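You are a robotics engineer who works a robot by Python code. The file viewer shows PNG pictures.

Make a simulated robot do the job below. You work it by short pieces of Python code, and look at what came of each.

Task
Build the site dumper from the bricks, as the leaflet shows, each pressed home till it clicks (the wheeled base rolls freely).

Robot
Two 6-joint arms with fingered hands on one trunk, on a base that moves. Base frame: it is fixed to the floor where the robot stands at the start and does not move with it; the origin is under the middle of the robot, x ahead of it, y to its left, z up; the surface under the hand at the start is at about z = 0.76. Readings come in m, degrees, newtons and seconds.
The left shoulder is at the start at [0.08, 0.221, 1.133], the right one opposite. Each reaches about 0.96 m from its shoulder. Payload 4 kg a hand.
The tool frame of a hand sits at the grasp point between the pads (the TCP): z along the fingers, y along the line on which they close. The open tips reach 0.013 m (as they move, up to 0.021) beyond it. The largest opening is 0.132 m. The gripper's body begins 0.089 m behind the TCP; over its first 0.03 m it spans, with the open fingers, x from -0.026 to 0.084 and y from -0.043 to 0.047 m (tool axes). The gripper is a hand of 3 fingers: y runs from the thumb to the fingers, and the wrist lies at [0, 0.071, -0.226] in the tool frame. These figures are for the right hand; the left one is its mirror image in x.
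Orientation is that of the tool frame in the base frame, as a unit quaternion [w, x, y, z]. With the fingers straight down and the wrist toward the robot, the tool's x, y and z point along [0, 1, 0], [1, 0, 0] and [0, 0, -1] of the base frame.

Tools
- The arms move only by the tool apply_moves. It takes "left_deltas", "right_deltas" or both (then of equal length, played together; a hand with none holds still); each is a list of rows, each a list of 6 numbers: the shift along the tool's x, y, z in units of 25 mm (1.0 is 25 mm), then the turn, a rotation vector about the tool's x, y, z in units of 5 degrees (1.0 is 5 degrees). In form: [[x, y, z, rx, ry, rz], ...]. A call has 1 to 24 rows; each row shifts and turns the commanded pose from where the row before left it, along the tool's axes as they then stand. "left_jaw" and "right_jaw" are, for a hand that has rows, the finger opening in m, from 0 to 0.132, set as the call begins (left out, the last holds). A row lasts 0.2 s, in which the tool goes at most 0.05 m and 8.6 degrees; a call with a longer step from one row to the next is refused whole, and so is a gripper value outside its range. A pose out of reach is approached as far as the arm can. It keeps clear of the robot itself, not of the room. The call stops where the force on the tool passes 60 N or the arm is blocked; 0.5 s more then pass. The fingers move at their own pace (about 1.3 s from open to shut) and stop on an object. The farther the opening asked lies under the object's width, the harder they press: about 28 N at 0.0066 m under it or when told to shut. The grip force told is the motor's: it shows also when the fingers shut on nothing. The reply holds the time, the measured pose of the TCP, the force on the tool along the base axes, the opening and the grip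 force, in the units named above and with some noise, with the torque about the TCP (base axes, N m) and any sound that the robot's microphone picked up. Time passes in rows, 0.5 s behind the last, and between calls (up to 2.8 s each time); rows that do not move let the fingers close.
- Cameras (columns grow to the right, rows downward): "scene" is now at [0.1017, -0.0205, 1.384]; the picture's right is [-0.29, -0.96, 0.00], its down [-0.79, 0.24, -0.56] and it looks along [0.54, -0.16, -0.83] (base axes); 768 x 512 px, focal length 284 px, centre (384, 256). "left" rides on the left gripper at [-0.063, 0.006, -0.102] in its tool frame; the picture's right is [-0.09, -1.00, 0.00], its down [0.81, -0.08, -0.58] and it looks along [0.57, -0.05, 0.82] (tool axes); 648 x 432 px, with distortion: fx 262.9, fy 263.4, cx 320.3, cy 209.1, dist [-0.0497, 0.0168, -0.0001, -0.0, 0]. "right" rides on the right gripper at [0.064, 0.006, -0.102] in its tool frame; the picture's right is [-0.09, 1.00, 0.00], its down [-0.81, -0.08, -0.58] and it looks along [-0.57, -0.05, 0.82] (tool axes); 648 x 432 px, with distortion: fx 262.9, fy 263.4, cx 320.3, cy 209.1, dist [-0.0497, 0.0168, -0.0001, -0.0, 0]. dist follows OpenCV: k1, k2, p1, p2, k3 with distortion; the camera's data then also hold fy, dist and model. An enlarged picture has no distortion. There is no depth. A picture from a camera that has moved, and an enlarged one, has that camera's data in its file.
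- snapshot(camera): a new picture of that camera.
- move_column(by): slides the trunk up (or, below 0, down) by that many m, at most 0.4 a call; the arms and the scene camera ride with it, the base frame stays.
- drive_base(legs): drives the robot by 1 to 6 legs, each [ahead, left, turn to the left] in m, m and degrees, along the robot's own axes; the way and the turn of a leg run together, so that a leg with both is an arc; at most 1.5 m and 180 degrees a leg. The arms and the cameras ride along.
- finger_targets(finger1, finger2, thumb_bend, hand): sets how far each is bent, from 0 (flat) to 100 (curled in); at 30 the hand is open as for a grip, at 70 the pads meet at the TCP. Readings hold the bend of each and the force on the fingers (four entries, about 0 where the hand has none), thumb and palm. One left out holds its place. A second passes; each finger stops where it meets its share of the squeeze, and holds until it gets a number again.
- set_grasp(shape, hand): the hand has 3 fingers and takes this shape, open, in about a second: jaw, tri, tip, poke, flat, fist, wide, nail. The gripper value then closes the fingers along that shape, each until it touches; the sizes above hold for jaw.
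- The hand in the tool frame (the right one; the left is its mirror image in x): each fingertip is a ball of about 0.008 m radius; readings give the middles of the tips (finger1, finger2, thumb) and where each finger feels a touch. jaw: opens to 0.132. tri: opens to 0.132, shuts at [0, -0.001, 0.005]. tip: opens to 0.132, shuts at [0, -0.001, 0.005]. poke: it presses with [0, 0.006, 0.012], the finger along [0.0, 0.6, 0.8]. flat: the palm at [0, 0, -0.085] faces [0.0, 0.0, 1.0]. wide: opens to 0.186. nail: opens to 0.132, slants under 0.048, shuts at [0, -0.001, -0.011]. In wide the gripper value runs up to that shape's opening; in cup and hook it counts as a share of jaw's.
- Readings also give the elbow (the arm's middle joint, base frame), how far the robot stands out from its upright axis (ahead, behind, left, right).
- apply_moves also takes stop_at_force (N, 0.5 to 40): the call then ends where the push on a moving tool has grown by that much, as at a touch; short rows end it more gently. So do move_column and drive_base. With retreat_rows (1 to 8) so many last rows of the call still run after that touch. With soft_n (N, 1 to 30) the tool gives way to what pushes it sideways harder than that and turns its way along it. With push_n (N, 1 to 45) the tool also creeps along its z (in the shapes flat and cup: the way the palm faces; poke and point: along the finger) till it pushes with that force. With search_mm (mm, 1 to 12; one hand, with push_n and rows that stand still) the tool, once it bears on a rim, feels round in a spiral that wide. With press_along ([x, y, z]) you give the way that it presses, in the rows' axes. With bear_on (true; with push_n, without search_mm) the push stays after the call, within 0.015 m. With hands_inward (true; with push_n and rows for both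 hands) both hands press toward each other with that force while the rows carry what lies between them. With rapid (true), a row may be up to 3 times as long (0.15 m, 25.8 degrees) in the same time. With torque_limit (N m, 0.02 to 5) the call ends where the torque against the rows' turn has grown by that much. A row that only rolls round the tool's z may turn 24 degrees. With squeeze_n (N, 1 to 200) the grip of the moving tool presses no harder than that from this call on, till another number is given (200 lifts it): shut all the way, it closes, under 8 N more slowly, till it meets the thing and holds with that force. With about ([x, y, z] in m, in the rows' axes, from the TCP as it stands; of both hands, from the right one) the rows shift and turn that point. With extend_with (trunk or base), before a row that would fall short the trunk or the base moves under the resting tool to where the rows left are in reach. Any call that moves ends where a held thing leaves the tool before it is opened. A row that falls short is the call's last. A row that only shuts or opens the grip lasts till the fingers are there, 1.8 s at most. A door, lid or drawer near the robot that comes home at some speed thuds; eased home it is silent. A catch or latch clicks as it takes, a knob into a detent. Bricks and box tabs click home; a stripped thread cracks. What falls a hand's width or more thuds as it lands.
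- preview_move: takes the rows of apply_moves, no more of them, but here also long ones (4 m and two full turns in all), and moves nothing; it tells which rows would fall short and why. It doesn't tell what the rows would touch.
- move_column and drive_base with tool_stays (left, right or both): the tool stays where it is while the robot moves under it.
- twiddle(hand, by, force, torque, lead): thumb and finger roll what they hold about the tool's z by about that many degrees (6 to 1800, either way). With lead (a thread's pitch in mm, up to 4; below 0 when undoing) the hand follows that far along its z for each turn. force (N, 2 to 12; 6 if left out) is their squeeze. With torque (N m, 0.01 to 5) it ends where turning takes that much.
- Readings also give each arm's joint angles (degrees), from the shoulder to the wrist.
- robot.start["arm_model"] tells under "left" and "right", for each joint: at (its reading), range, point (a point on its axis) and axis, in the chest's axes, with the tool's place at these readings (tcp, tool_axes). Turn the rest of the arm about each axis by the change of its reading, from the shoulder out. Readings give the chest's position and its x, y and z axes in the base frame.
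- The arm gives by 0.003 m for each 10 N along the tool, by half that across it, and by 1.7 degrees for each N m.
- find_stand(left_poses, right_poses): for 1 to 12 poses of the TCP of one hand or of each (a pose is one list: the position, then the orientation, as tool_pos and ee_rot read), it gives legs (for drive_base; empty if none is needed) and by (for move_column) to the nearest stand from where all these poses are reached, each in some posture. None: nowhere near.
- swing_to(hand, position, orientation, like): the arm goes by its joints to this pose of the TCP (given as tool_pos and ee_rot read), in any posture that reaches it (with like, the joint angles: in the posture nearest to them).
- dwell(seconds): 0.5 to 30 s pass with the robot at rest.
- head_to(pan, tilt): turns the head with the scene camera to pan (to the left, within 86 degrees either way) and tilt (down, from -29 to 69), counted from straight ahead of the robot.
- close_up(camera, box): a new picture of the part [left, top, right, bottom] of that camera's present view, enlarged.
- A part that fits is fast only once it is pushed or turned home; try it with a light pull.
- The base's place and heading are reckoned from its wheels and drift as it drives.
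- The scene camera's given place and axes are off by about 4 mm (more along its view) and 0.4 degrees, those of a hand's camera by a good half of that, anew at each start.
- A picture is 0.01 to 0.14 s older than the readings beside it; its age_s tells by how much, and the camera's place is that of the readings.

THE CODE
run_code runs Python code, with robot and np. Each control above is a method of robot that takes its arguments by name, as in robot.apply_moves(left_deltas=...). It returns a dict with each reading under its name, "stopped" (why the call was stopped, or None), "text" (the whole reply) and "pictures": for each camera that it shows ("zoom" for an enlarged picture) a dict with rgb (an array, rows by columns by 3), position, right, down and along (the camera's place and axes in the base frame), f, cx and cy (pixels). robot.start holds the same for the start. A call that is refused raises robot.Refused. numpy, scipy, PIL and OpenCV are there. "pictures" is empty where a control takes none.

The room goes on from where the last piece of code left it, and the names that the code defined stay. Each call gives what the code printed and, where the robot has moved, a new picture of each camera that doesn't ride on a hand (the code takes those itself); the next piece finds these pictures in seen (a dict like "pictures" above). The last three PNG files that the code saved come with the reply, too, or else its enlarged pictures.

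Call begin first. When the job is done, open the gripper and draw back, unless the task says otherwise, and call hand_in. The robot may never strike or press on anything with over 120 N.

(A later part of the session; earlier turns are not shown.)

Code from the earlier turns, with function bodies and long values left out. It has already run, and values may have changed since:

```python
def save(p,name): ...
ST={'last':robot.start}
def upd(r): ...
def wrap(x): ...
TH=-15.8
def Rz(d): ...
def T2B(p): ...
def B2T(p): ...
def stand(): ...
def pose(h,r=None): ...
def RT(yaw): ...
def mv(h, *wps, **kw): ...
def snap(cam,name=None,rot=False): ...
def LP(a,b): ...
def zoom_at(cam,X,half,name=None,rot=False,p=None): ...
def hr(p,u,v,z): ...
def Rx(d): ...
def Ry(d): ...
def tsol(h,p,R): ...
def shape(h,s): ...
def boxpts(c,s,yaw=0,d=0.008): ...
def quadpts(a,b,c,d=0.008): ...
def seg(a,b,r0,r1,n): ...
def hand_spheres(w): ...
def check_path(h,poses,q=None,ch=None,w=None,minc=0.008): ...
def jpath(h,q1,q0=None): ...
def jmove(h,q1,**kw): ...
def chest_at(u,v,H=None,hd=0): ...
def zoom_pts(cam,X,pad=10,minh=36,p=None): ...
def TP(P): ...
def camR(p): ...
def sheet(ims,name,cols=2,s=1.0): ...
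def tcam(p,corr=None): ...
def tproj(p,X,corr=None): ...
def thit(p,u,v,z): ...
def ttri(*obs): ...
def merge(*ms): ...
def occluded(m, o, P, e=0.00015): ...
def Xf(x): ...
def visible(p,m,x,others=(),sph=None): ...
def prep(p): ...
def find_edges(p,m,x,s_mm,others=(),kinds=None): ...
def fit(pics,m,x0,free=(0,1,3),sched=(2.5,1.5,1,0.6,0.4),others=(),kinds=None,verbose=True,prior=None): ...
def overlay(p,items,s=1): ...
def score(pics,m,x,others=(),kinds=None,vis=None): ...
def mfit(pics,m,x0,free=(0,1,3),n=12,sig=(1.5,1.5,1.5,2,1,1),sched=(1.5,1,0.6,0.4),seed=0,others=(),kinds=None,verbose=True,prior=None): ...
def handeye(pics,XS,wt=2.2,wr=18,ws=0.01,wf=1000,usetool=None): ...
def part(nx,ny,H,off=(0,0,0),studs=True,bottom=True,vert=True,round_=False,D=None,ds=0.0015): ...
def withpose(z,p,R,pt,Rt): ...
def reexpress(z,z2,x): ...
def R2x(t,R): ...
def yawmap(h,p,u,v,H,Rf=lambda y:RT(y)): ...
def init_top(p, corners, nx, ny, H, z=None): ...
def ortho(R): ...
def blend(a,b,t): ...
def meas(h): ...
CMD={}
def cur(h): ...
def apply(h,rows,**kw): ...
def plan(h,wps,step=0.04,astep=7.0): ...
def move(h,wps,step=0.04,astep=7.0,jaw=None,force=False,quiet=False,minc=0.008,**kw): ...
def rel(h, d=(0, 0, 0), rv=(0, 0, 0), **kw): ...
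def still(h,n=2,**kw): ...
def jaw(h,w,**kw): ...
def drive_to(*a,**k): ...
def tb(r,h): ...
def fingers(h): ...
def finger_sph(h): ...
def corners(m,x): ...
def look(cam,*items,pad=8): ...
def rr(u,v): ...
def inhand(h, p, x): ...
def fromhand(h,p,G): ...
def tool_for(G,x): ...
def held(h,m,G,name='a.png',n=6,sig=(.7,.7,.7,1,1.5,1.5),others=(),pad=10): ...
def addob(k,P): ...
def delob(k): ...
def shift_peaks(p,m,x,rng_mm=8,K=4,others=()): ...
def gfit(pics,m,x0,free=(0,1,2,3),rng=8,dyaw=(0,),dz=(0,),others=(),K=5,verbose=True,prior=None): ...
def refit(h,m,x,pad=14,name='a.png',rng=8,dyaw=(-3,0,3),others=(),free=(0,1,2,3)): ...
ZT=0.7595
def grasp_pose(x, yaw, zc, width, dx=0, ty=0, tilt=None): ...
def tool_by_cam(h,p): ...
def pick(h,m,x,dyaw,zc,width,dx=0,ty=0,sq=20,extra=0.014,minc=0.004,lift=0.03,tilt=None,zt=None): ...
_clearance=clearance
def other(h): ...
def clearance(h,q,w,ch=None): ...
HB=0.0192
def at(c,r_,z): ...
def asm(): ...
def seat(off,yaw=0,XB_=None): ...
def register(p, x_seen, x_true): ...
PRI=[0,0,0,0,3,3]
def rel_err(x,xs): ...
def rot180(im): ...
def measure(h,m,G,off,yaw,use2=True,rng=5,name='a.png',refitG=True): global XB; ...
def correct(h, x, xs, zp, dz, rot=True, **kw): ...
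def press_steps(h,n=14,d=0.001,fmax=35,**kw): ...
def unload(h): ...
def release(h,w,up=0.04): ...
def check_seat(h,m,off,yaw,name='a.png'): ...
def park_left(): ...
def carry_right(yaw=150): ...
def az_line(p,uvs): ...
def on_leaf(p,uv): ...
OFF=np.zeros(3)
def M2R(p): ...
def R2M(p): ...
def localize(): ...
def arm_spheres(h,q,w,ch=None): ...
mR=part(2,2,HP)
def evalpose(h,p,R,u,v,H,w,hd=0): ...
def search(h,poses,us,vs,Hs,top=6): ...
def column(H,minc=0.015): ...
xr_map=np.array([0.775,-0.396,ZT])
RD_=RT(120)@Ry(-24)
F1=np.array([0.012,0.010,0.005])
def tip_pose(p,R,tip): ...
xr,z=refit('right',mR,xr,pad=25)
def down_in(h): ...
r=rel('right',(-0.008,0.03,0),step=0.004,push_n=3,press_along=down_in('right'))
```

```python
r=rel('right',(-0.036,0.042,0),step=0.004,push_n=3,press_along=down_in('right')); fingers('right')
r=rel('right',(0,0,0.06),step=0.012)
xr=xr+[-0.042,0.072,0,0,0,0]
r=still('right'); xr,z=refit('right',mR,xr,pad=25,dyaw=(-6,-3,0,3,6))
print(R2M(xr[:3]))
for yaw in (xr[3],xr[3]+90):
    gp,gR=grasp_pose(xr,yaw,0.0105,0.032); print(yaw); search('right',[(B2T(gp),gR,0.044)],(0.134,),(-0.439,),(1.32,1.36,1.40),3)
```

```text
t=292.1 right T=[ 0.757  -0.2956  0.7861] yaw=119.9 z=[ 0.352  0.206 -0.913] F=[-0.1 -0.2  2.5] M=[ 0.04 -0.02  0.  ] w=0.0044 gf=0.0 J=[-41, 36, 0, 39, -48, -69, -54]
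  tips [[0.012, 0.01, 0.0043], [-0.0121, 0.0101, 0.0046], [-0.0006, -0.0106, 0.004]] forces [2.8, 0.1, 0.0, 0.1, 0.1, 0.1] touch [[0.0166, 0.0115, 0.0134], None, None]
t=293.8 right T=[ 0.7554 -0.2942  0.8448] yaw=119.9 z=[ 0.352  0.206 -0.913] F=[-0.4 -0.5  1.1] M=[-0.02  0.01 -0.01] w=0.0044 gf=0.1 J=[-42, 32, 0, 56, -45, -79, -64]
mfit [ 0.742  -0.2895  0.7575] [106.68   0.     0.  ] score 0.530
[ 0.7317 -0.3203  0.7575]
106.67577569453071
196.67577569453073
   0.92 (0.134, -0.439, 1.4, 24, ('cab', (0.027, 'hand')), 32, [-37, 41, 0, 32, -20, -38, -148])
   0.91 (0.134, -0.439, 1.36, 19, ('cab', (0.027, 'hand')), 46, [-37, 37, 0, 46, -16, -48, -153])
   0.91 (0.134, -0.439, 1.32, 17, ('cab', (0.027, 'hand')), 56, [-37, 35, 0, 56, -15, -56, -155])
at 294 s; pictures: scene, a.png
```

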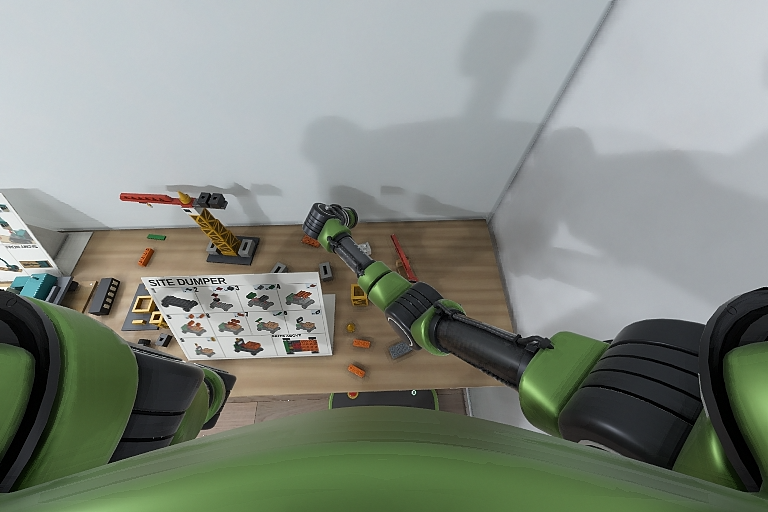

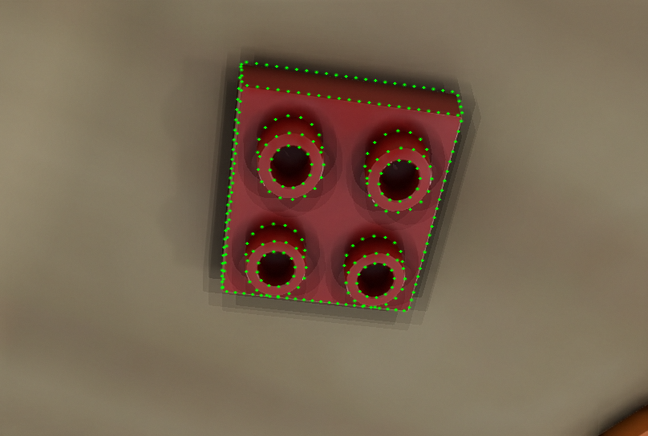

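```python
def pick_flat(h,m,x,dyaw,width,sq=8,extra=0.012,minc=0.004,tilt=None,dx=0,lift=0.02):
    gp,gR=grasp_pose(x,x[3]+dyaw,0.0105,width,dx,0,tilt)
    r=move(h,[(gp+[0,0,0.022],gR)],jaw=width+extra,minc=minc,quiet=True,step=0.02); r=still(h)
    x,z=refit(h,m,x,rng=4,dyaw=(0,))
    gp,gR=grasp_pose(x,x[3]+dyaw,0.0105,width,dx,0,tilt); tp,tR=tool_by_cam(h,z); d=B2T(gp)-tp; p,R=cur(h)
    tgt=np.r_[(p+T2B(d))[:2],gp[2]]
    r=move(h,[(tgt+[0,0,0.012],gR),(tgt+[0,0,0.005],gR)],step=0.004,stop_at_force=3,minc=minc)
    r=rel(h,(0,0,-0.009),step=0.0008,stop_at_force=2,minc=minc); r=still(h,1); fingers(h)
    r=jaw(h,0.0,squeeze_n=sq,push_n=1.5,press_along=down_in(h)); r=still(h); tb(r,h); fingers(h)
    z=look(h,(m,x)); x=gfit([z],m,x,free=range(6),rng=3,verbose=False); G=inhand(h,z,x); print(x)
    save(dict(rgb=overlay(z,[(m,x)])),'a.png')
    r=rel(h,(0,0,lift),step=0.005,minc=minc); r=still(h,1); fingers(h)
    G,x,z=held(h,m,G,'b.png'); return G
def held(h,m,G,name='a.png',pad=10,rng=3):
    p=snap(h); p['cam']=h; x=fromhand(h,p,G); z=look(h,(m,x),pad=pad); x=fromhand(h,z,G)
    x=gfit([z],m,x,free=range(6),rng=rng,K=3); G2=inhand(h,z,x); print(' in hand',G2[0],'up',np.round(G2[1][:,2],3),'X',np.round(G2[1][:,0],3))
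    if name: save(dict(rgb=overlay(z,[(m,x)])),name)
    return G2,x,z
r=mv('right',(0.73,-0.30,0.87,RT(160)@Ry(-10)),(xr[0],xr[1],0.83,xr[3]+90),jaw=0.044)
G=pick_flat('right',mR,xr,90,0.032,tilt=2)
```

```text
t=298.2 right T=[ 0.7394 -0.2887  0.8305] yaw=196.8 z=[ 0.009 -0.005 -1.   ] F=[-0.2  0.1  0.2] M=[ 0.   -0.04  0.01] w=0.0436 gf=0.1 J=[-37, 33, 0, 56, -17, -51, -153]
mfit [ 0.7433 -0.2902  0.7602] [106.68   0.     0.  ] score 0.521
t=301.1 right T=[ 0.7447 -0.2929  0.7781] yaw=196.8 z=[-0.034 -0.009 -0.999] F=[-0.1 -0.4 -0.5] M=[-0.    0.01 -0.03] w=0.0436 gf=0.0 J=[-36, 39, 0, 36, -18, -40, -150]
t=303.2 right T=[ 0.7446 -0.293   0.776 ] yaw=196.8 z=[-0.034 -0.009 -0.999] F=[-0.4 -0.1  1.7] M=[ 0.02 -0.02 -0.01] w=0.0437 gf=0.0 J=[-36, 39, 0, 36, -19, -40, -150] >> stopped in row 8 (right hand): the force on the tool changed by as much as was asked; the commanded pose now lies on the row's line, as far along as the tool got
  tips [[0.0125, 0.03, 0.0048], [-0.0124, 0.0302, 0.0053], [-0.0006, -0.0317, 0.005]] forces [0.0, 0.0, 0.0, 0.1, 2.3, 0.1] touch [None, None, [0.0008, -0.0339, 0.0154]]
t=305.8 right T=[ 0.7461 -0.2932  0.7764] yaw=196.8 z=[-0.034 -0.009 -0.999] F=[ 1.2 -0.3  3.4] M=[ 0.04 -0.05  0.  ] w=0.0236 gf=5.2 J=[-36, 39, 0, 36, -19, -40, -150]
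  tips [[0.012, 0.019, 0.0054], [-0.0122, 0.0192, 0.0051], [0.0002, -0.0195, 0.0041]] forces [1.5, 1.6, 0.0, 0.0, 3.7, 0.0] touch [[0.0112, 0.0149, 0.0112], [-0.0113, 0.0143, 0.0095], [-0.0001, -0.0149, 0.0089]]
[  0.7427  -0.2895   0.7582 106.1971   0.8816   0.3712]
t=307.0 right T=[ 0.7447 -0.2928  0.7833] yaw=196.8 z=[-0.035 -0.01  -0.999] F=[-0.2  1.  -0.9] M=[0.01 0.03 0.01] w=0.0098 gf=0.2 J=[-36, 38, 0, 40, -18, -42, -151] >> stopped in row 4 (right hand): the held thing left the tool; the commanded pose is now the measured one
  tips [[0.0124, 0.0051, 0.0038], [-0.0124, 0.0054, 0.0043], [0.0005, -0.0048, 0.0014]] forces [0.1, 0.0, 0.0, 0.0, 0.0, 0.0] touch None
mfit [ 0.7375 -0.2815  0.7588] [105.6   10.22   4.07] score 0.224
 in hand [-0.0121  0.0016  0.0255] up [ 0.19   0.02  -0.982] X [-0.982 -0.016 -0.19 ]
at 308 s; pictures: scene, a.png, b.png
```

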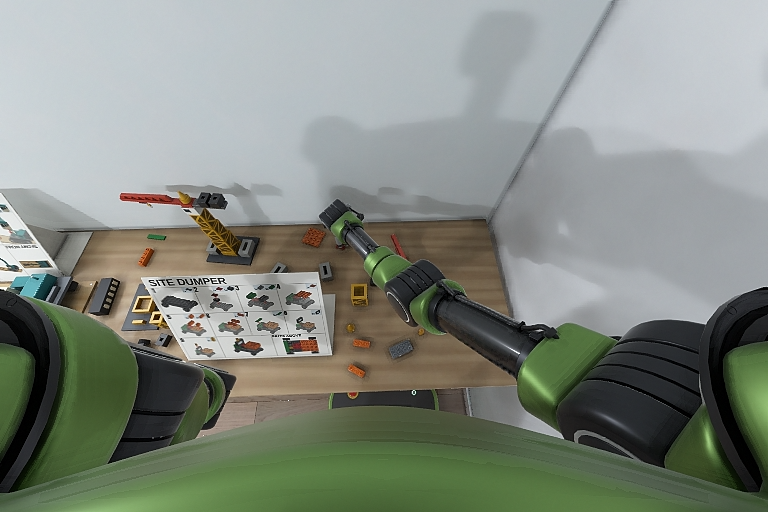

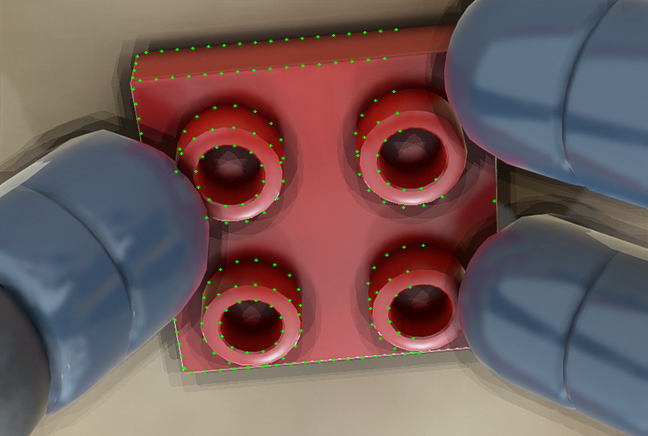

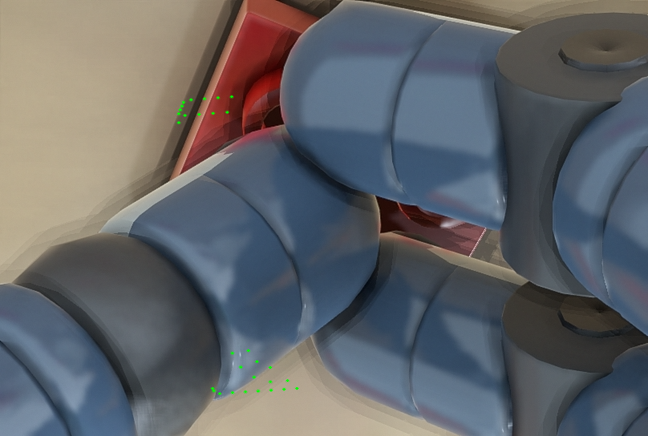

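```python
r=rel('right',(0,0,0.05),step=0.01); r=shape('right','nail'); r=jaw('right',0.042); r=still('right'); fingers('right')
z=look('right',(mR,xr),pad=25); save(z,'b.png')
xr=gfit([z],mR,np.r_[xr[:2],ZT,xr[3:]],rng=10,dyaw=range(-40,45,6)); save(dict(rgb=overlay(z,[(mR,xr)])),'a.png')
```

```text
t=309.8 right T=[ 0.7445 -0.2943  0.8335] yaw=196.9 z=[-0.033 -0.007 -0.999] F=[-0.2 -0.4 -1.1] M=[-0.01  0.01  0.01] w=0.0001 gf=7.8 J=[-36, 34, 0, 54, -15, -52, -155]
  tips [[0.0124, 0.0291, -0.0111], [-0.0121, 0.0286, -0.0103], [0.0, -0.0298, -0.0115]] forces [0.0, 0.0, 0.1, 0.0, 0.1, 0.0] touch None
mfit [ 0.7401 -0.2865  0.7582] [77.76  0.    0.  ] score 0.554
at 313 s; pictures: scene, b.png, a.png
```

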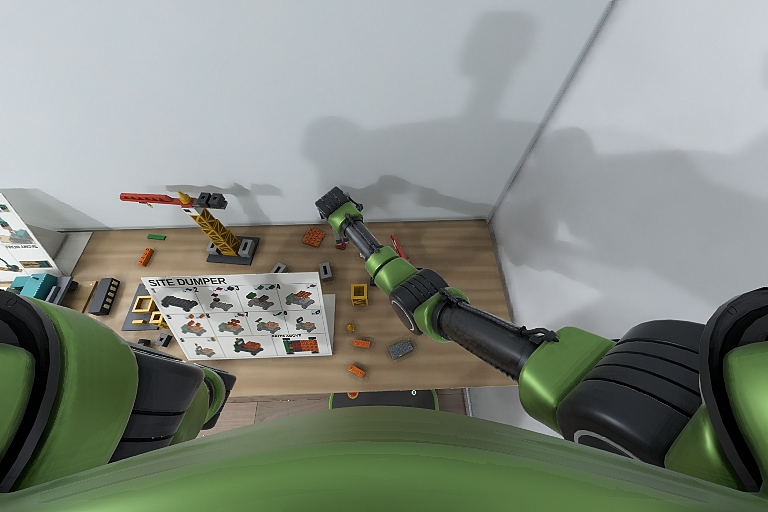

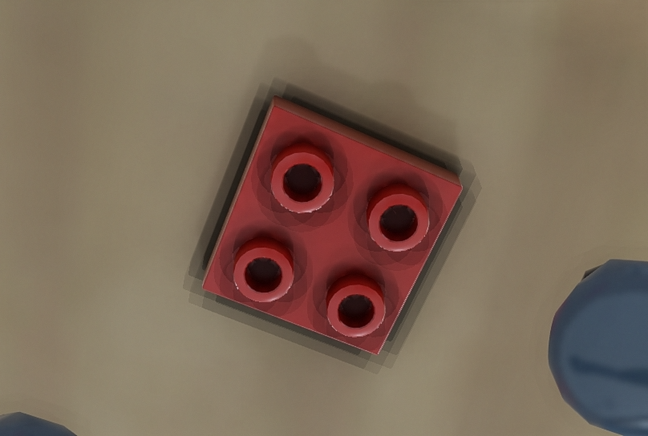

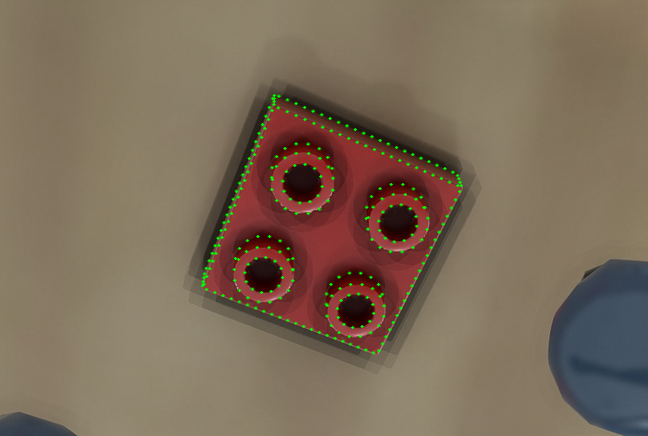

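```python
def hand_spheres(w,nail=None):
    if nail is None: nail=ST.get('nail',False) and w<0.05
    S=[]
    for x in (.012,-.012):
        if nail: a=(x,w/2+.008,-.011);b=(x,w/2+.031,-.014);c=(x,.052+w*.2,-.042)
        else: a=(x,w/2+.008,.005);b=(x,min(w/2+.026,.073),-.012);c=(x,.048+w*.14,-.042)
        d=(x,.03,-.09); S+=seg(a,b,.009,.011,3)+seg(b,c,.011,.012,3)+seg(c,d,.012,.014,4)
    a=(0,-w/2-.008,-.012 if nail else .004);c=(0,-.042-w*.2-(.008 if nail else 0),-.044 if nail else -.036);d=(0,-.035,-.09)
    S+=seg(a,c,.009,.012,5)+seg(c,d,.012,.014,4)
    S+=[[0,.012,-.125,.047],[0,-.012,-.125,.047],[0,-.042,-.135,.03],[.045,-.03,-.135,.025],[-.045,-.03,-.135,.025]]
    for x in (1,-1): S+=seg((x*.064,.006,-.107),(x*.08,.006,-.14),.018,.018,3)
    S+=seg((0,.02,-.165),(0,.071,-.226),.04,.058,4)
    return np.array(S)
def finger_sph(h):
    r=ST['last']; p,R=pose(h); w=r[h+'_grip_width']; S=hand_spheres(w,r[h+'_shape']=='nail' and w<0.05)[:29].copy(); S[:,3]+=0.0015
    tips=np.array(r[h+'_fingertips']); S=np.vstack([S,np.c_[tips,[0.0095]*3]])
    return np.c_[(S[:,:3]@R.T+p)@Rz(-TH).T,S[:,3]]
ST['nail']=True
r=mv('right',(xr[0],xr[1],0.83,167.8)); r=still('right')
pa=snap('right','a.png',rot=True); 
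zs=zoom_pts('scene',TP([[0.63+a,-0.25+b,0.77] for a in (-.05,.05) for b in (-.05,.05)])); save(zs,'b.png')
search('right',[((xr[0],xr[1],0.760),RT(167.8),0.042)],(0.134,),(-0.439,),(1.34,1.37,1.40),3)
print(_clearance('right',evalpose('right',(xr[0],xr[1],0.760),RT(167.8),0.134,-0.439,1.38,0.042)[2],0.042,chest_at(0.134,-0.439,1.38))[:4])
```

```text
t=314.8 right T=[ 0.7421 -0.2862  0.8309] yaw=167.8 z=[ 0.003  0.003 -1.   ] F=[0.2 0.2 0.1] M=[-0.01  0.04 -0.01] w=0.0422 gf=0.0 J=[-40, 38, 0, 46, -35, -62, -117]
   0.39 (0.134, -0.439, 1.34, 39, ('gcw2', (0.011, 'hand')), 41, [-40, 40, 0, 41, -36, -60, -115])
   0.38 (0.134, -0.439, 1.37, 26, ('gcw2', (0.011, 'hand')), 28, [-40, 44, 0, 28, -40, -53, -108])
[('gcw2', (0.015, 'hand')), ('wall', (0.031, 'hand')), ('cab', (0.047, 'hand')), ('leaflet', (0.059, 'arm'))]
at 315 s; pictures: scene, a.png, b.png
```

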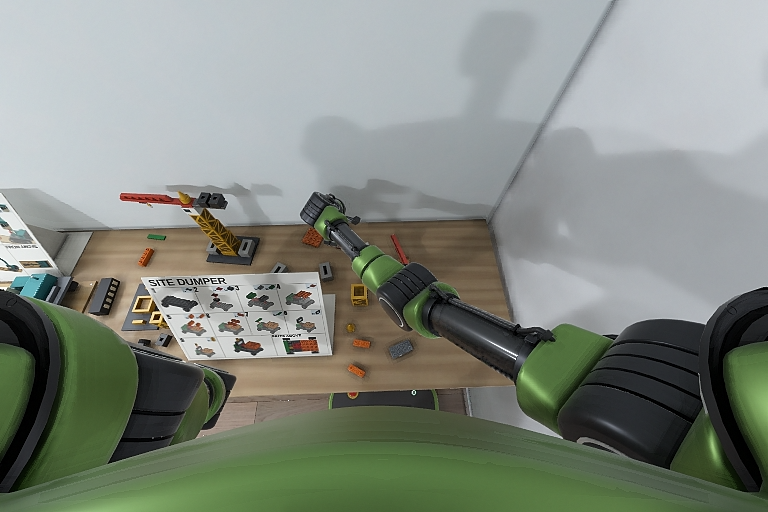

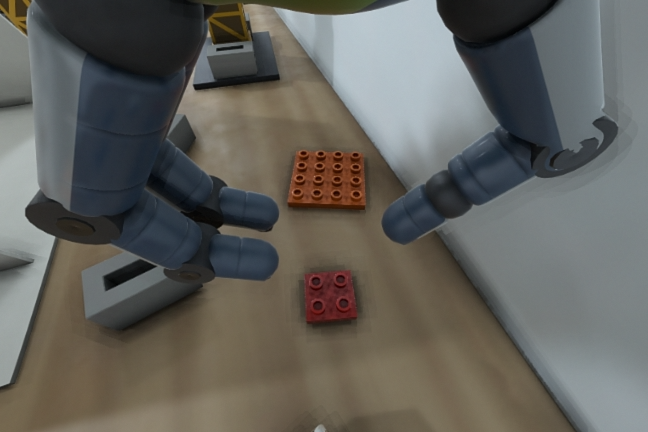

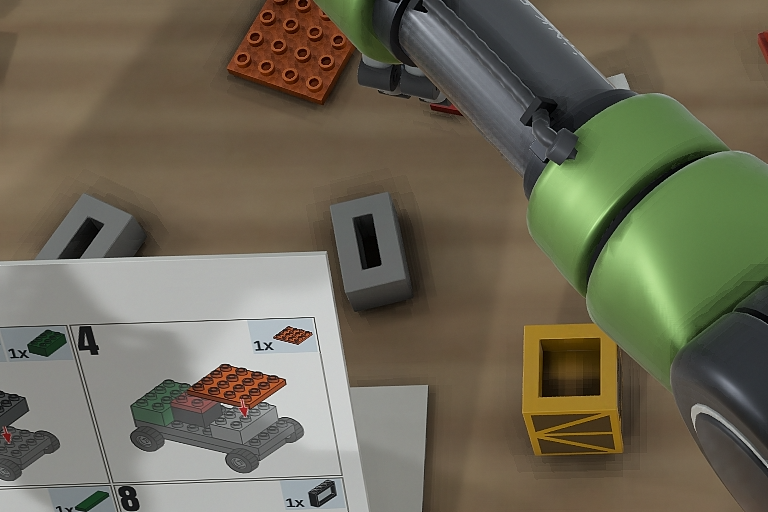

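```python
for uv in [(331,205),(388,192)]: print(R2M(thit(zs,*uv,0.785)),thit(zs,*uv,0.785))
r=rel('right',(0,0,0.04)); r=column(1.36)
def pick_nail(h,m,x,dyaw,width,sq=6,minc=0.004,dx=0,lift=0.024,extra=0.010):
    yaw=x[3]+dyaw; R=RT(yaw); gp=T2B((x[0],x[1],ZT+0.0005))+R[:,0]*dx
    r=move(h,[(gp+[0,0,0.028],R)],jaw=width+extra,minc=minc,quiet=True,step=0.02); r=still(h)
    x,z=refit(h,m,x,rng=5,dyaw=(0,)); yaw=x[3]+dyaw; R=RT(yaw); gp=T2B((x[0],x[1],ZT+0.0005))+R[:,0]*dx
    tp,tR=tool_by_cam(h,z); d=B2T(gp)-tp; p,_=cur(h); tgt=np.r_[(p+T2B(d))[:2],gp[2]]
    r=move(h,[(tgt+[0,0,0.016],R),(tgt+[0,0,0.006],R)],step=0.004,stop_at_force=3,minc=minc)
    r=still(h,6,push_n=3); tb(r,h); fingers(h)
    r=apply(h,[[0]*6]*6,**{h+'_jaw':0.0},squeeze_n=sq,push_n=3); tb(r,h); fingers(h)
    z=look(h,(m,x)); x=gfit([z],m,x,free=range(6),rng=3,verbose=False); G=inhand(h,z,x); print(x)
    save(dict(rgb=overlay(z,[(m,x)])),'a.png')
    r=rel(h,(0,0,lift),step=0.008,minc=minc); r=still(h,1); fingers(h)
    G,x,z=held(h,m,G,'b.png'); return G
G=pick_nail('right',mR,xr,90,0.032)
```

```text
[ 0.6448 -0.2479  0.785 ] [ 0.6532 -0.2195  0.785 ]
[ 0.6522 -0.2794  0.785 ] [ 0.6615 -0.2507  0.785 ]
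t=316.3 right T=[ 0.7407 -0.286   0.871 ] yaw=167.8 z=[ 0.004  0.002 -1.   ] F=[-0.6 -0.4 -0.5] M=[ 0.01 -0.01  0.  ] w=0.0422 gf=0.0 J=[-40, 37, 0, 55, -33, -68, -122]
chest 1.3613 None
mfit [ 0.74   -0.2876  0.7595] [77.67  0.    0.  ] score 0.503
t=320.9 right T=[ 0.7397 -0.2892  0.7656] yaw=167.8 z=[ 0.004  0.002 -1.   ] F=[-0.1  0.4  0.4] M=[-0.01 -0.01  0.  ] w=0.0422 gf=0.1 J=[-40, 40, 0, 39, -37, -58, -113]
t=322.5 right T=[ 0.7384 -0.2886  0.7597] yaw=167.8 z=[ 0.004  0.002 -1.   ] F=[ 0.  -0.4  0.3] M=[ 0.01 -0.02  0.02] w=0.0422 gf=0.0 J=[-40, 40, 0, 36, -38, -56, -112]
  tips [[0.0124, 0.0291, -0.0111], [-0.0121, 0.0286, -0.0103], [0.0, -0.0298, -0.0115]] forces [0.0, 0.0, 0.0, 0.1, 0.3, 0.0] touch [None, None, [0.0013, -0.0293, -0.0009]]
t=324.8 right T=[ 0.7394 -0.2887  0.759 ] yaw=167.8 z=[ 0.004  0.002 -1.   ] F=[ 0.2 -0.3  2.8] M=[0.02 0.04 0.01] w=0.0254 gf=5.5 J=[-40, 41, 0, 36, -38, -56, -111]
  tips [[0.0119, 0.0211, -0.0109], [-0.0125, 0.021, -0.0114], [0.0005, -0.0205, -0.0125]] forces [2.2, 2.0, 0.0, 0.0, 4.1, 0.1] touch [[0.0132, 0.0144, -0.0067], [-0.0105, 0.0144, -0.0073], [-0.0002, -0.0165, -0.0057]]
[ 0.7398 -0.2884  0.7596 77.2519  0.6203 -0.2654]
t=326.1 right T=[ 0.74   -0.2886  0.78  ] yaw=167.8 z=[ 0.004  0.002 -1.   ] F=[-0.6  0.7 -0.6] M=[-0.05 -0.01 -0.03] w=0.0233 gf=5.4 J=[-40, 39, 0, 43, -36, -60, -115]
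  tips [[0.0121, 0.019, -0.0123], [-0.0117, 0.0196, -0.0122], [0.0002, -0.0187, -0.0129]] forces [1.9, 1.6, 0.0, 0.1, 3.4, 0.0] touch [[0.0111, 0.0137, -0.004], [-0.0103, 0.0138, -0.0042], [-0.0001, -0.0167, -0.0033]]
mfit [ 0.7405 -0.2865  0.7792] [77.46  1.41  3.02] score 0.522
 in hand [-0.0006 -0.0006  0.0025] up [ 0.012 -0.057 -0.998] X [-1.    -0.005 -0.012]
at 326 s; pictures: scene, a.png, b.png
```

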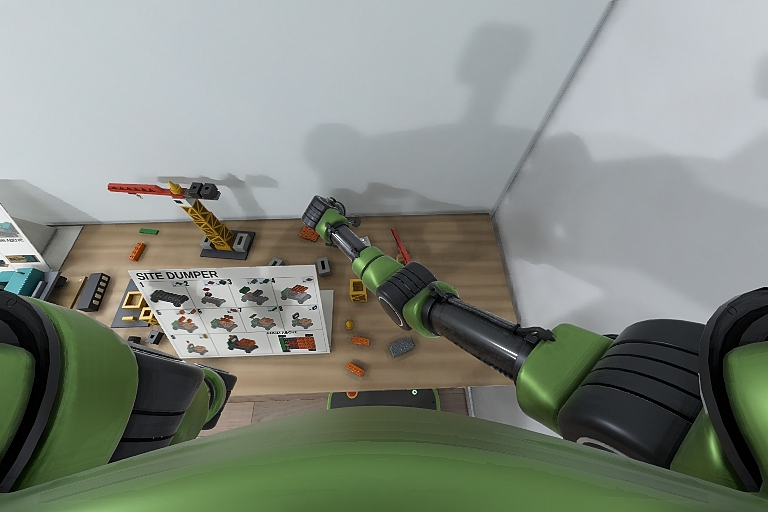

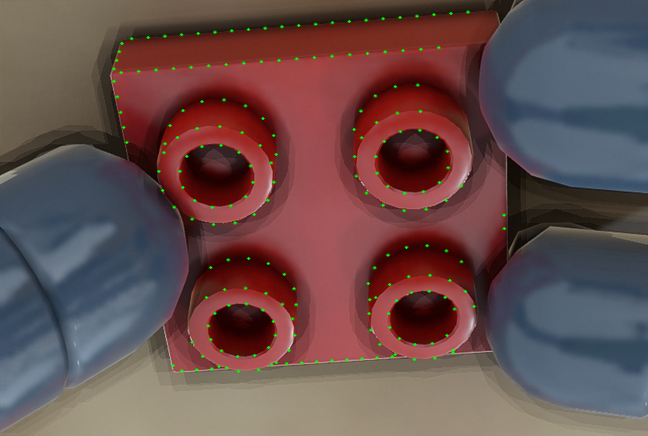

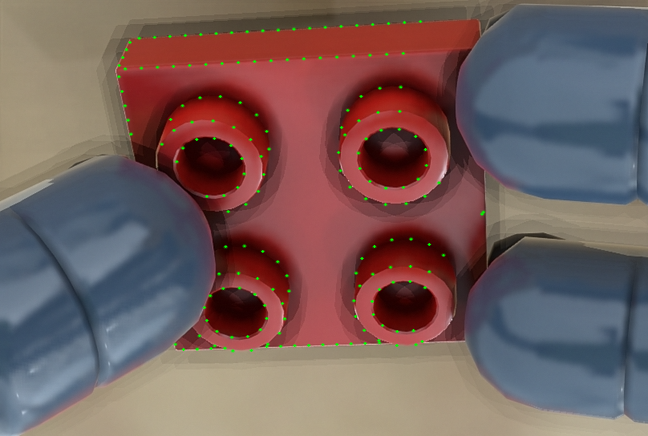

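```python
for i in range(3):
    r=upd(robot.dwell(seconds=4)); tb(r,'right'); fingers('right'); G,x,z=held('right',mR,G,'b.png')
```

```text
t=330.4 right T=[ 0.74   -0.2885  0.7802] yaw=167.8 z=[ 0.004  0.002 -1.   ] F=[-0.8 -0.8  0.3] M=[-0.01  0.04  0.01] w=0.0233 gf=5.8 J=[-40, 39, 0, 44, -36, -60, -115]
  tips [[0.0121, 0.019, -0.0123], [-0.0117, 0.0196, -0.0122], [0.0002, -0.0187, -0.0129]] forces [1.8, 1.6, 0.1, 0.0, 3.5, 0.0] touch [[0.0106, 0.0137, -0.0041], [-0.0109, 0.0137, -0.0035], [-0.0009, -0.0173, -0.0035]]
mfit [ 0.7406 -0.2864  0.7793] [77.44  1.46  2.99] score 0.517
 in hand [-0.0006 -0.0006  0.0025] up [ 0.013 -0.057 -0.998] X [-1.    -0.005 -0.012]
t=334.4 right T=[ 0.74   -0.2885  0.7802] yaw=167.8 z=[ 0.004  0.002 -1.   ] F=[-0.7  0.4  0.3] M=[0.04 0.02 0.01] w=0.0227 gf=6.3 J=[-40, 39, 0, 44, -36, -60, -115]
  tips [[0.0115, 0.0188, -0.0107], [-0.0112, 0.0191, -0.0116], [-0.0005, -0.019, -0.0112]] forces [2.5, 2.7, 0.0, 0.0, 5.1, 0.0] touch [[0.0108, 0.0142, -0.0044], [-0.0096, 0.0139, -0.0034], [-0.0014, -0.0167, -0.0028]]
mfit [ 0.7407 -0.2864  0.779 ] [77.35  1.83  2.67] score 0.519
 in hand [-0.0007 -0.0007  0.0028] up [ 0.02  -0.052 -0.998] X [-1.    -0.007 -0.02 ]
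t=338.4 right T=[ 0.74   -0.2885  0.7802] yaw=167.8 z=[ 0.004  0.002 -1.   ] F=[ 0.3 -0.3  0.1] M=[-0.03  0.   -0.03] w=0.0227 gf=6.1 J=[-40, 39, 0, 44, -36, -60, -115]
  tips [[0.0115, 0.0188, -0.0107], [-0.0112, 0.0191, -0.0116], [-0.0005, -0.019, -0.0112]] forces [1.6, 2.3, 0.0, 0.0, 4.2, 0.1] touch [[0.0112, 0.0139, -0.0044], [-0.01, 0.0138, -0.0038], [-0.0014, -0.0168, -0.004]]
mfit [ 0.7407 -0.2864  0.779 ] [77.44  1.85  3.27] score 0.518
 in hand [-0.0006 -0.0007  0.0028] up [ 0.018 -0.063 -0.998] X [-1.    -0.005 -0.018]
at 338 s; pictures: scene, b.png
```

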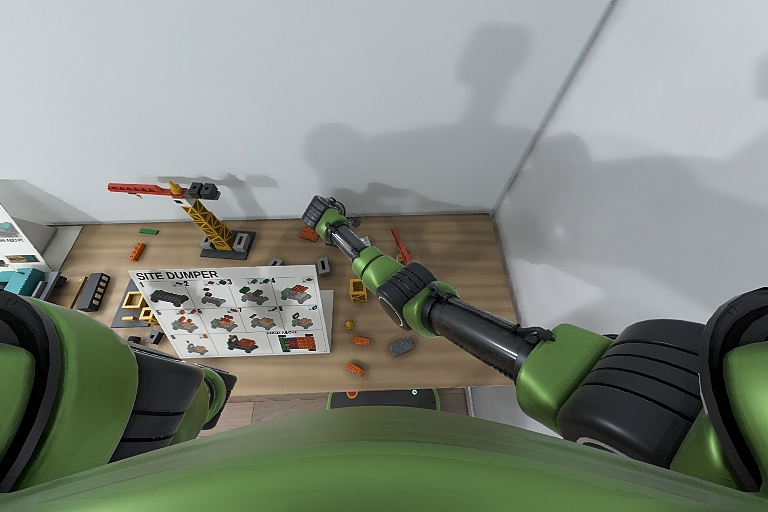

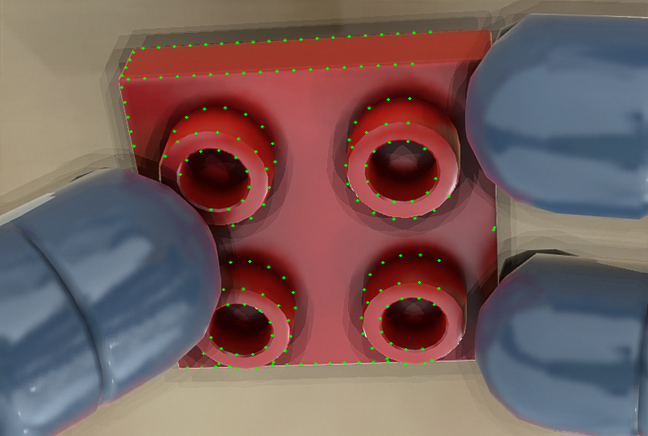

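```python
addob('dumper',boxpts((.365,.31,.785),(.09,.128,.05)))
r=rel('right',(0,0,0.11),step=0.015)
r=mv('right',(0.64,-0.42,0.90,160),step=0.025)
r=drive_to(-0.185,-0.44); fingers('right')
r=upd(robot.move_column(by=0.13,tool_stays='right')); CMD.clear(); tb(r,'right')
r=rel('right',(0,0,-0.04),step=0.02)
localize(); G,x,z=held('right',mR,G,'b.png')
```

```text
t=340.6 right T=[ 0.7408 -0.2883  0.8917] yaw=167.8 z=[ 0.004  0.002 -1.   ] F=[-0.4  0.2 -1.2] M=[0.06 0.01 0.02] w=0.0229 gf=6.2 J=[-40, 37, 0, 65, -32, -77, -127]
t=342.7 right T=[ 0.637  -0.4191  0.8976] yaw=160.0 z=[-0.006  0.003 -1.   ] F=[1.1 0.6 0.6] M=[-0.01 -0.01  0.01] w=0.0229 gf=5.9 J=[-36, 13, 0, 104, -32, -92, -132]
stand (array([-0.1924, -0.4426]), 0.40000000000000036) None
  tips [[0.012, 0.0192, -0.0113], [-0.0112, 0.0191, -0.0116], [-0.0001, -0.0195, -0.0133]] forces [2.0, 2.0, 0.0, 0.1, 4.1, 0.0] touch [[0.0106, 0.014, -0.0037], [-0.0105, 0.015, -0.0039], [-0.0001, -0.0172, -0.0029]]
t=348.2 right T=[ 0.3148 -0.4177  0.897 ] yaw=160.2 z=[-0.007  0.002 -1.   ] F=[ 0.3 -0.2  0.4] M=[-0.08  0.01 -0.03] w=0.0225 gf=6.0 J=[-36, 10, 0, 86, -34, -74, -120]
t=349.4 right T=[ 0.3153 -0.417   0.857 ] yaw=160.2 z=[-0.007  0.002 -1.   ] F=[-0.4  0.7  0. ] M=[-0.01  0.01 -0.02] w=0.0225 gf=6.4 J=[-36, 10, 0, 79, -35, -68, -116]
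localize [ 5.42 24.45  1.88] inliers 134 of 229
mfit [ 0.3153 -0.4162  0.8545] [69.98  1.99  2.08] score 0.533
 in hand [-0.0007 -0.001   0.003 ] up [ 0.022 -0.038 -0.999] X [-1.    -0.004 -0.022]
at 349 s; pictures: scene, b.png
```

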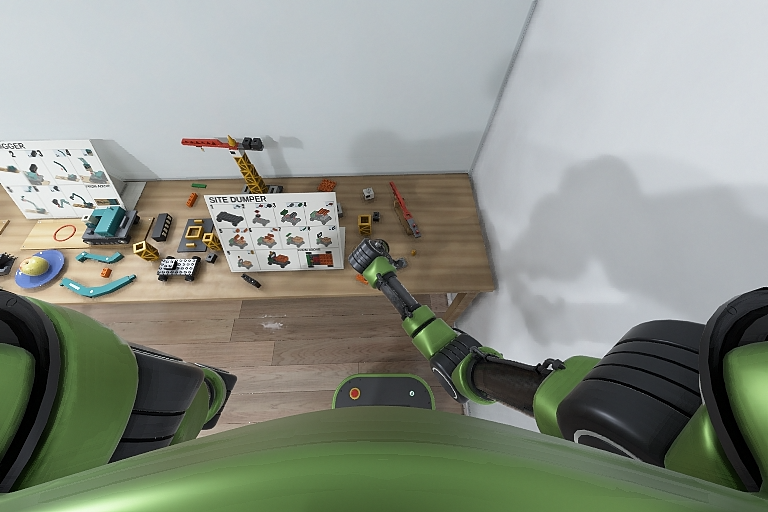

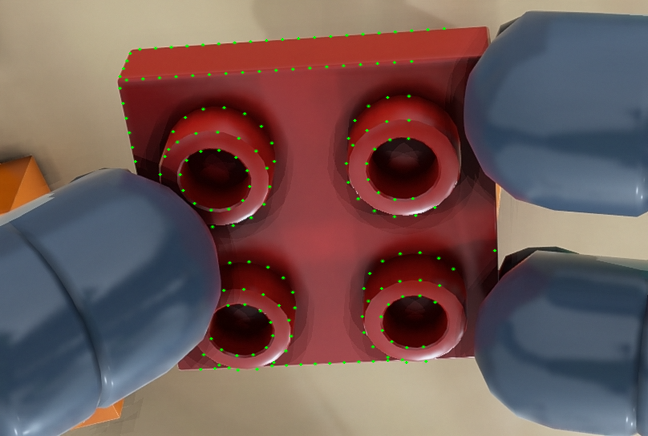

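```python
def drive_map(u,v,**k):
    p=M2R([u,v,0]); r=drive_to(p[0],p[1],hd=OFF[2],**k)
    try: localize()
    except Exception as e: print('localize failed',e)
    print(' map stand',R2M(np.r_[stand()[0],0])[:2]); return r
XBmap=np.array([0.3635,0.3105,0.7915,269.5,0,0])
def XB_from_map(): return np.r_[M2R(XBmap[:3]),XBmap[3]+OFF[2],0,0]
def mm(h,*wps,**kw):
    W=[]
    for w in wps:
        R=None if len(w)<4 else (RT(w[3]+OFF[2]) if np.isscalar(w[3]) else Rz(OFF[2])@w[3]); W.append((T2B(M2R(w[:3])),R))
    return move(h,W,**kw)
print(R2M(np.r_[stand()[0],0]))
r=mm('right',(0.305,-0.44,0.87,165))
r=drive_map(-0.205,-0.05); r=drive_map(-0.20,0.30); r=drive_map(-0.15,0.32); fingers('right')
XB=XB_from_map(); xs=seat(at(2.5,1.5,HB),180); tp,tR=tool_for(G,xs); print(B2T(tp),B2T(tR[:,1]))
r=move('right',[(tp+[0,0,0.055],tR),(tp+[0,0,0.03],tR)],step=0.02)
snap('right','b.png',rot=True)
```

```text
[-0.2098 -0.4462  0.    ]
t=350.1 right T=[ 0.3222 -0.4216  0.8689] yaw=166.7 z=[ 0.004  0.002 -1.   ] F=[-0.4 -0.  -0.2] M=[-0.01  0.01  0.02] w=0.0225 gf=6.0 J=[-35, 9, 0, 82, -32, -66, -125]
stand (array([-0.1929, -0.0562]), 2.0) None
localize [10.53 23.05  2.09] inliers 186 of 252
 map stand [-0.2026 -0.0562]
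stand (array([-0.2046,  0.2912]), 2.5) None
localize [11.44 23.07  2.45] inliers 160 of 255
 map stand [-0.2002  0.2954]
stand (array([-0.155 ,  0.3158]), 2.4000000000000004) None
localize [11.31 24.15  2.48] inliers 161 of 244
 map stand [-0.1493  0.3172]
  tips [[0.012, 0.0192, -0.0113], [-0.0112, 0.0191, -0.0116], [-0.0001, -0.0195, -0.0133]] forces [1.9, 2.0, 0.0, 0.0, 4.1, 0.0] touch [[0.0111, 0.0139, -0.0024], [-0.01, 0.0142, -0.0036], [-0.0008, -0.0168, -0.0027]]
[0.3559 0.3467 0.8136] [-0.9985 -0.039  -0.0382]
t=359.4 right T=[0.357  0.3466 0.8438] yaw=182.0 z=[ 0.037 -0.02  -0.999] F=[ 0.5 -1.   0.1] M=[-0.    0.01  0.03] w=0.0225 gf=6.3 J=[-34, 7, 0, 80, -29, -54, -136]
at 359 s; pictures: scene, b.png
```

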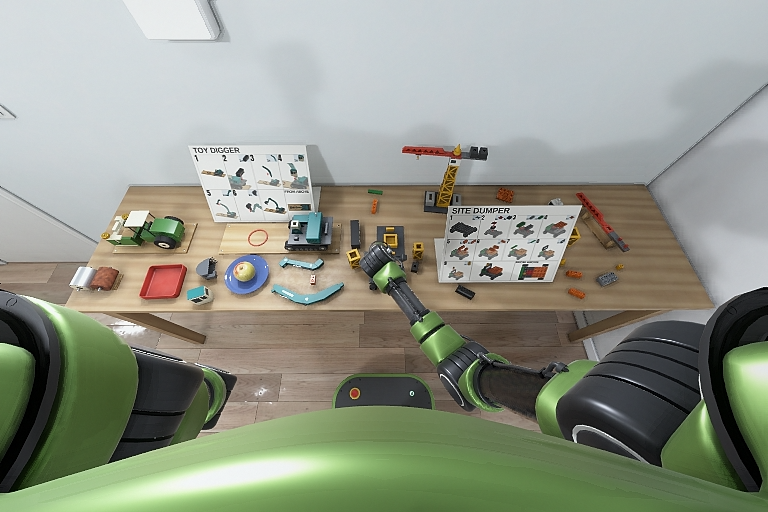

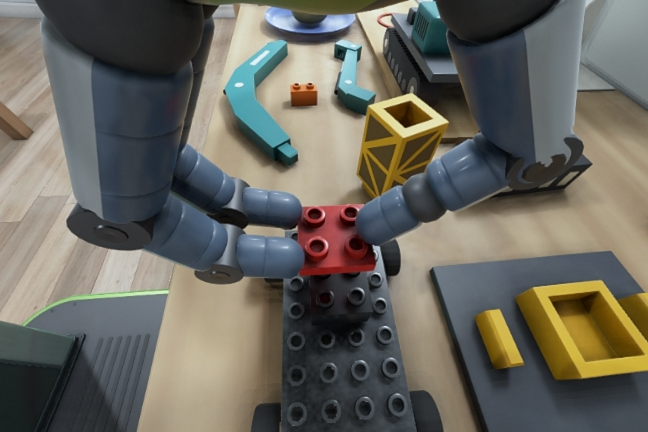

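```python
def measure(h,m,G,off,yaw,use2=True,rng=5,name='a.png',rp=2,raw=False):
    global XB
    A=asm(); p=snap(h); p['cam']=h; x=fromhand(h,p,G)
    za=look(h,(A,XB),(m,x),pad=6); zp=look(h,(m,x),pad=8)
    x=gfit([zp],m,x,free=range(6),rng=rp,K=2,verbose=False)
    XB=gfit([za],A,np.r_[XB[:4],0,0],free=range(6),rng=rng,others=[(m,x)],prior=PRI,K=3)
    xs=seat(off,yaw); e=rel_err(x,xs); print(' one view : d mm',np.round(e[0]*1e3,2),'rot',np.round(e[1],2),'score %.3f'%score([zp],m,x))
    ims=[rot180(overlay(za,[(m,x),(A,XB)])),rot180(overlay(zp,[(m,x)]))]; ST['raw']=[rot180(k['rgb']) for k in (za,zp)]
    if use2:
        o=other(h); zb=look(o,(A,XB),(m,x),pad=6); zq=look(o,(m,x),pad=8)
        xb=gfit([zb],A,XB+ST.get('d2',np.zeros(6)),free=range(6),rng=rng+2,others=[(m,x)],prior=PRI,K=4); ST['d2']=np.r_[(xb-XB)[:4],0,0]
        zb=register(zb,xb,XB); zq=register(zq,xb,XB)
        x=mfit([zp,zq],m,x,free=range(6),n=6,sig=(.4,.4,.5,.7,1,1),sched=(1,.6,.35),others=[(A,XB)],verbose=False)
        e=rel_err(x,xs); print(' two views: d mm',np.round(e[0]*1e3,2),'rot',np.round(e[1],2))
        ims=[rot180(overlay(za,[(m,x),(A,XB)])),rot180(overlay(zp,[(m,x)])),rot180(overlay(zb,[(m,x),(A,XB)])),rot180(overlay(zq,[(m,x)]))]
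        ST['raw']=[rot180(k['rgb']) for k in (za,zp,zb,zq)]
    if raw: ims=ims[:2]+ST['raw'][2:] if use2 else [ims[0],ST['raw'][1]]
    if name: sheet(ims,name,2)
    return inhand(h,zp,x),x,xs,zp
def left_view():
    ST['d2']=np.zeros(6)
    return mm('left',(0.22,0.78,1.05,RT(252)@Ry(10)),(0.28,0.55,0.92,RT(220)@Ry(22)),(0.29,0.48,0.86,RT(215)@Ry(25)))
oR=at(2.5,1.5,HB)
r=still('right',1); G,x,xs,zp=measure('right',mR,G,oR,180,use2=False,rng=7)
r=correct('right',x,xs,zp,0.009,step=0.006)
r=left_view(); r=still('right',1)
G,x,xs,zp=measure('right',mR,G,oR,180,rng=3,name='b.png')
```

```text
mfit [0.3611 0.3248 0.792 ] [270.76   0.28  -0.79] score 0.402
 one view : d mm [-3.46  8.29 29.91] rot [-0.43  0.93  1.22] score 0.511
t=361.0 right T=[0.3597 0.3394 0.8245] yaw=181.0 z=[ 0.055 -0.013 -0.998] F=[-0.8 -0.5 -0.6] M=[ 0.03 -0.03 -0.03] w=0.022 gf=5.5 J=[-33, 7, 0, 76, -31, -50, -133]
t=365.3 left T=[0.275  0.4985 0.8603] yaw=217.6 z=[ 0.258 -0.332 -0.907] F=[-0.   0.1 -0.8] M=[ 0.01 -0.02  0.01] w=0.1319 gf=0.1 J=[-5, -20, 0, 106, -15, -42, -124]
mfit [0.3621 0.3229 0.7916] [270.74   0.06  -0.27] score 0.554
 one view : d mm [0.73 0.94 9.1 ] rot [-1.06 -0.74  0.01] score 0.522
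mfit [0.3628 0.3238 0.792 ] [271.15  -0.11   0.25] score 0.500
 two views: d mm [0.52 0.39 9.88] rot [-1.49 -0.58  0.02]
at 366 s; pictures: scene, a.png, b.png
```

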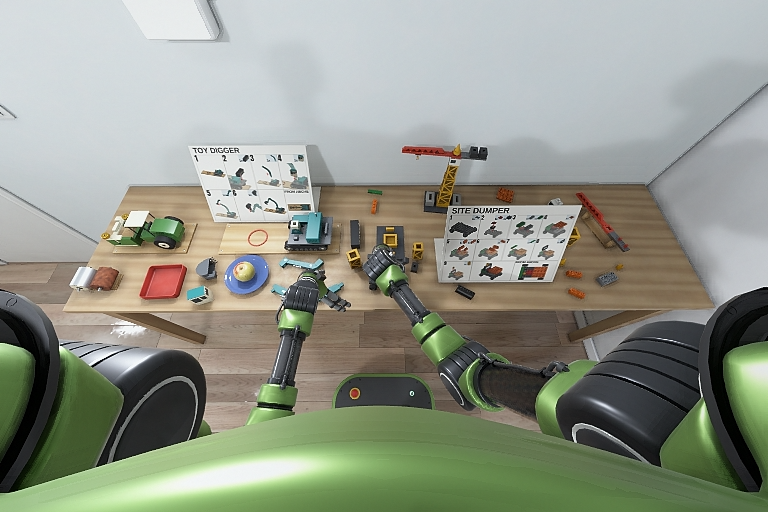

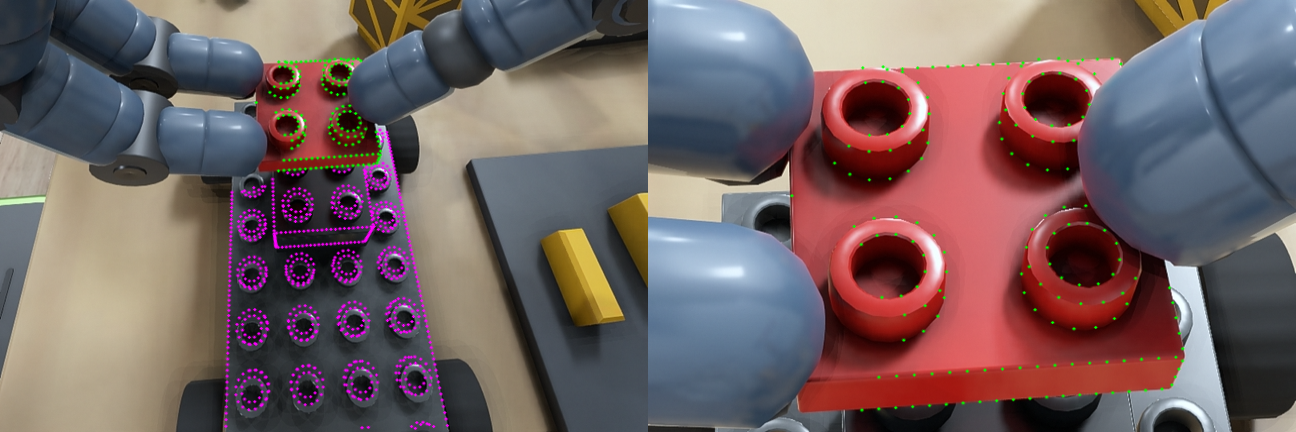

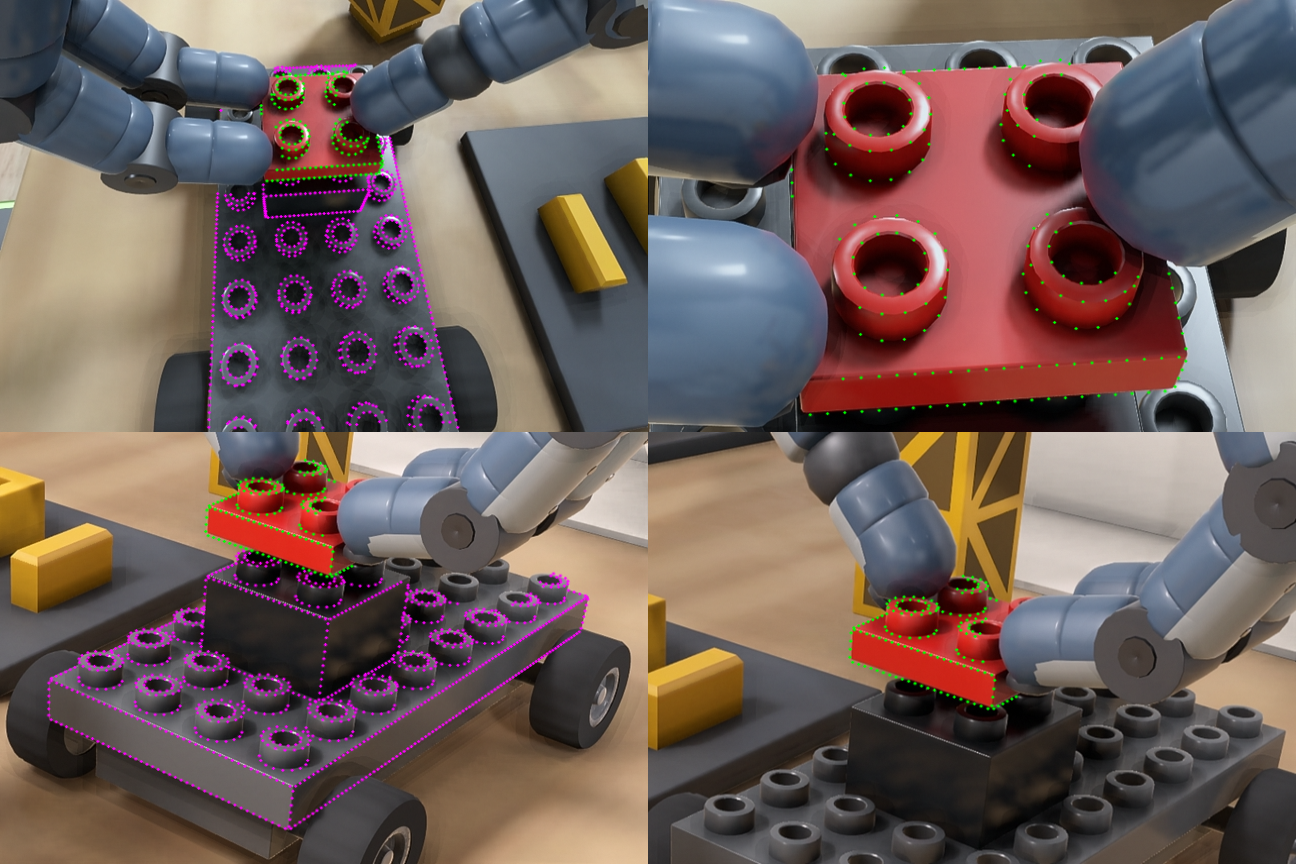

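```python
r=correct('right',x,xs,zp,0.0065,step=0.003); r=still('right')
G,x,xs,zp=measure('right',mR,G,oR,180,rng=2,name=None)
e=rel_err(x,xs)[0]
r=rel('right',(-e[0],-e[1],-0.001),quiet=True)
r=rel('right',(0,0,-0.006),step=0.0005,stop_at_force=2.5); r=still('right'); tb(r,'right'); fingers('right')
G,x,xs,zp=measure('right',mR,G,oR,180,rng=2,raw=True)
```

```text
t=366.4 right T=[0.3594 0.3365 0.8198] yaw=181.0 z=[ 0.044  0.012 -0.999] F=[ 1.1  0.5 -0.6] M=[-0.02 -0.01  0.01] w=0.0221 gf=6.3 J=[-32, 7, 0, 76, -29, -49, -134]
mfit [0.3617 0.3229 0.7914] [270.76  -0.01  -0.38] score 0.565
 one view : d mm [-0.73 -0.24  5.8 ] rot [1.49 0.81 0.22] score 0.526
mfit [0.3629 0.3236 0.7919] [271.09  -0.17   0.35] score 0.487
 two views: d mm [-0.84 -0.87  6.59] rot [1.04 0.49 0.26]
Traceback (most recent call last):
  File "code84", line 6, in <module>
    r=rel('right',(0,0,-0.006),step=0.0005,stop_at_force=2.5); r=still('right'); tb(r,'right'); fingers('right')
  File "code41", line 49, in rel
    p,R=cur(h); return move(h,[(p+T2B(d),Rot.from_rotvec(np.radians(T2B(rv))).as_matrix()@R)],**kw)
                       ~~~~^^^^^^^^^^^^^^^^^^^^^^^^^^^^^^^^^^^^^^^^^^^^^^^^^^^^^^^^^^^^^^^^^^^^^^^^
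  File "code41", line 38, in move
    if not ok and not force: raise RuntimeError('path: '+info)
                             ^^^^^^^^^^^^^^^^^^^^^^^^^^^^^^^^^
RuntimeError: path: clearance at 5/13 ('dumper', (0.007, 'hand'))
at 367 s; pictures: scene, 849_zoom.png, 851_zoom.png, 853_zoom.png
```

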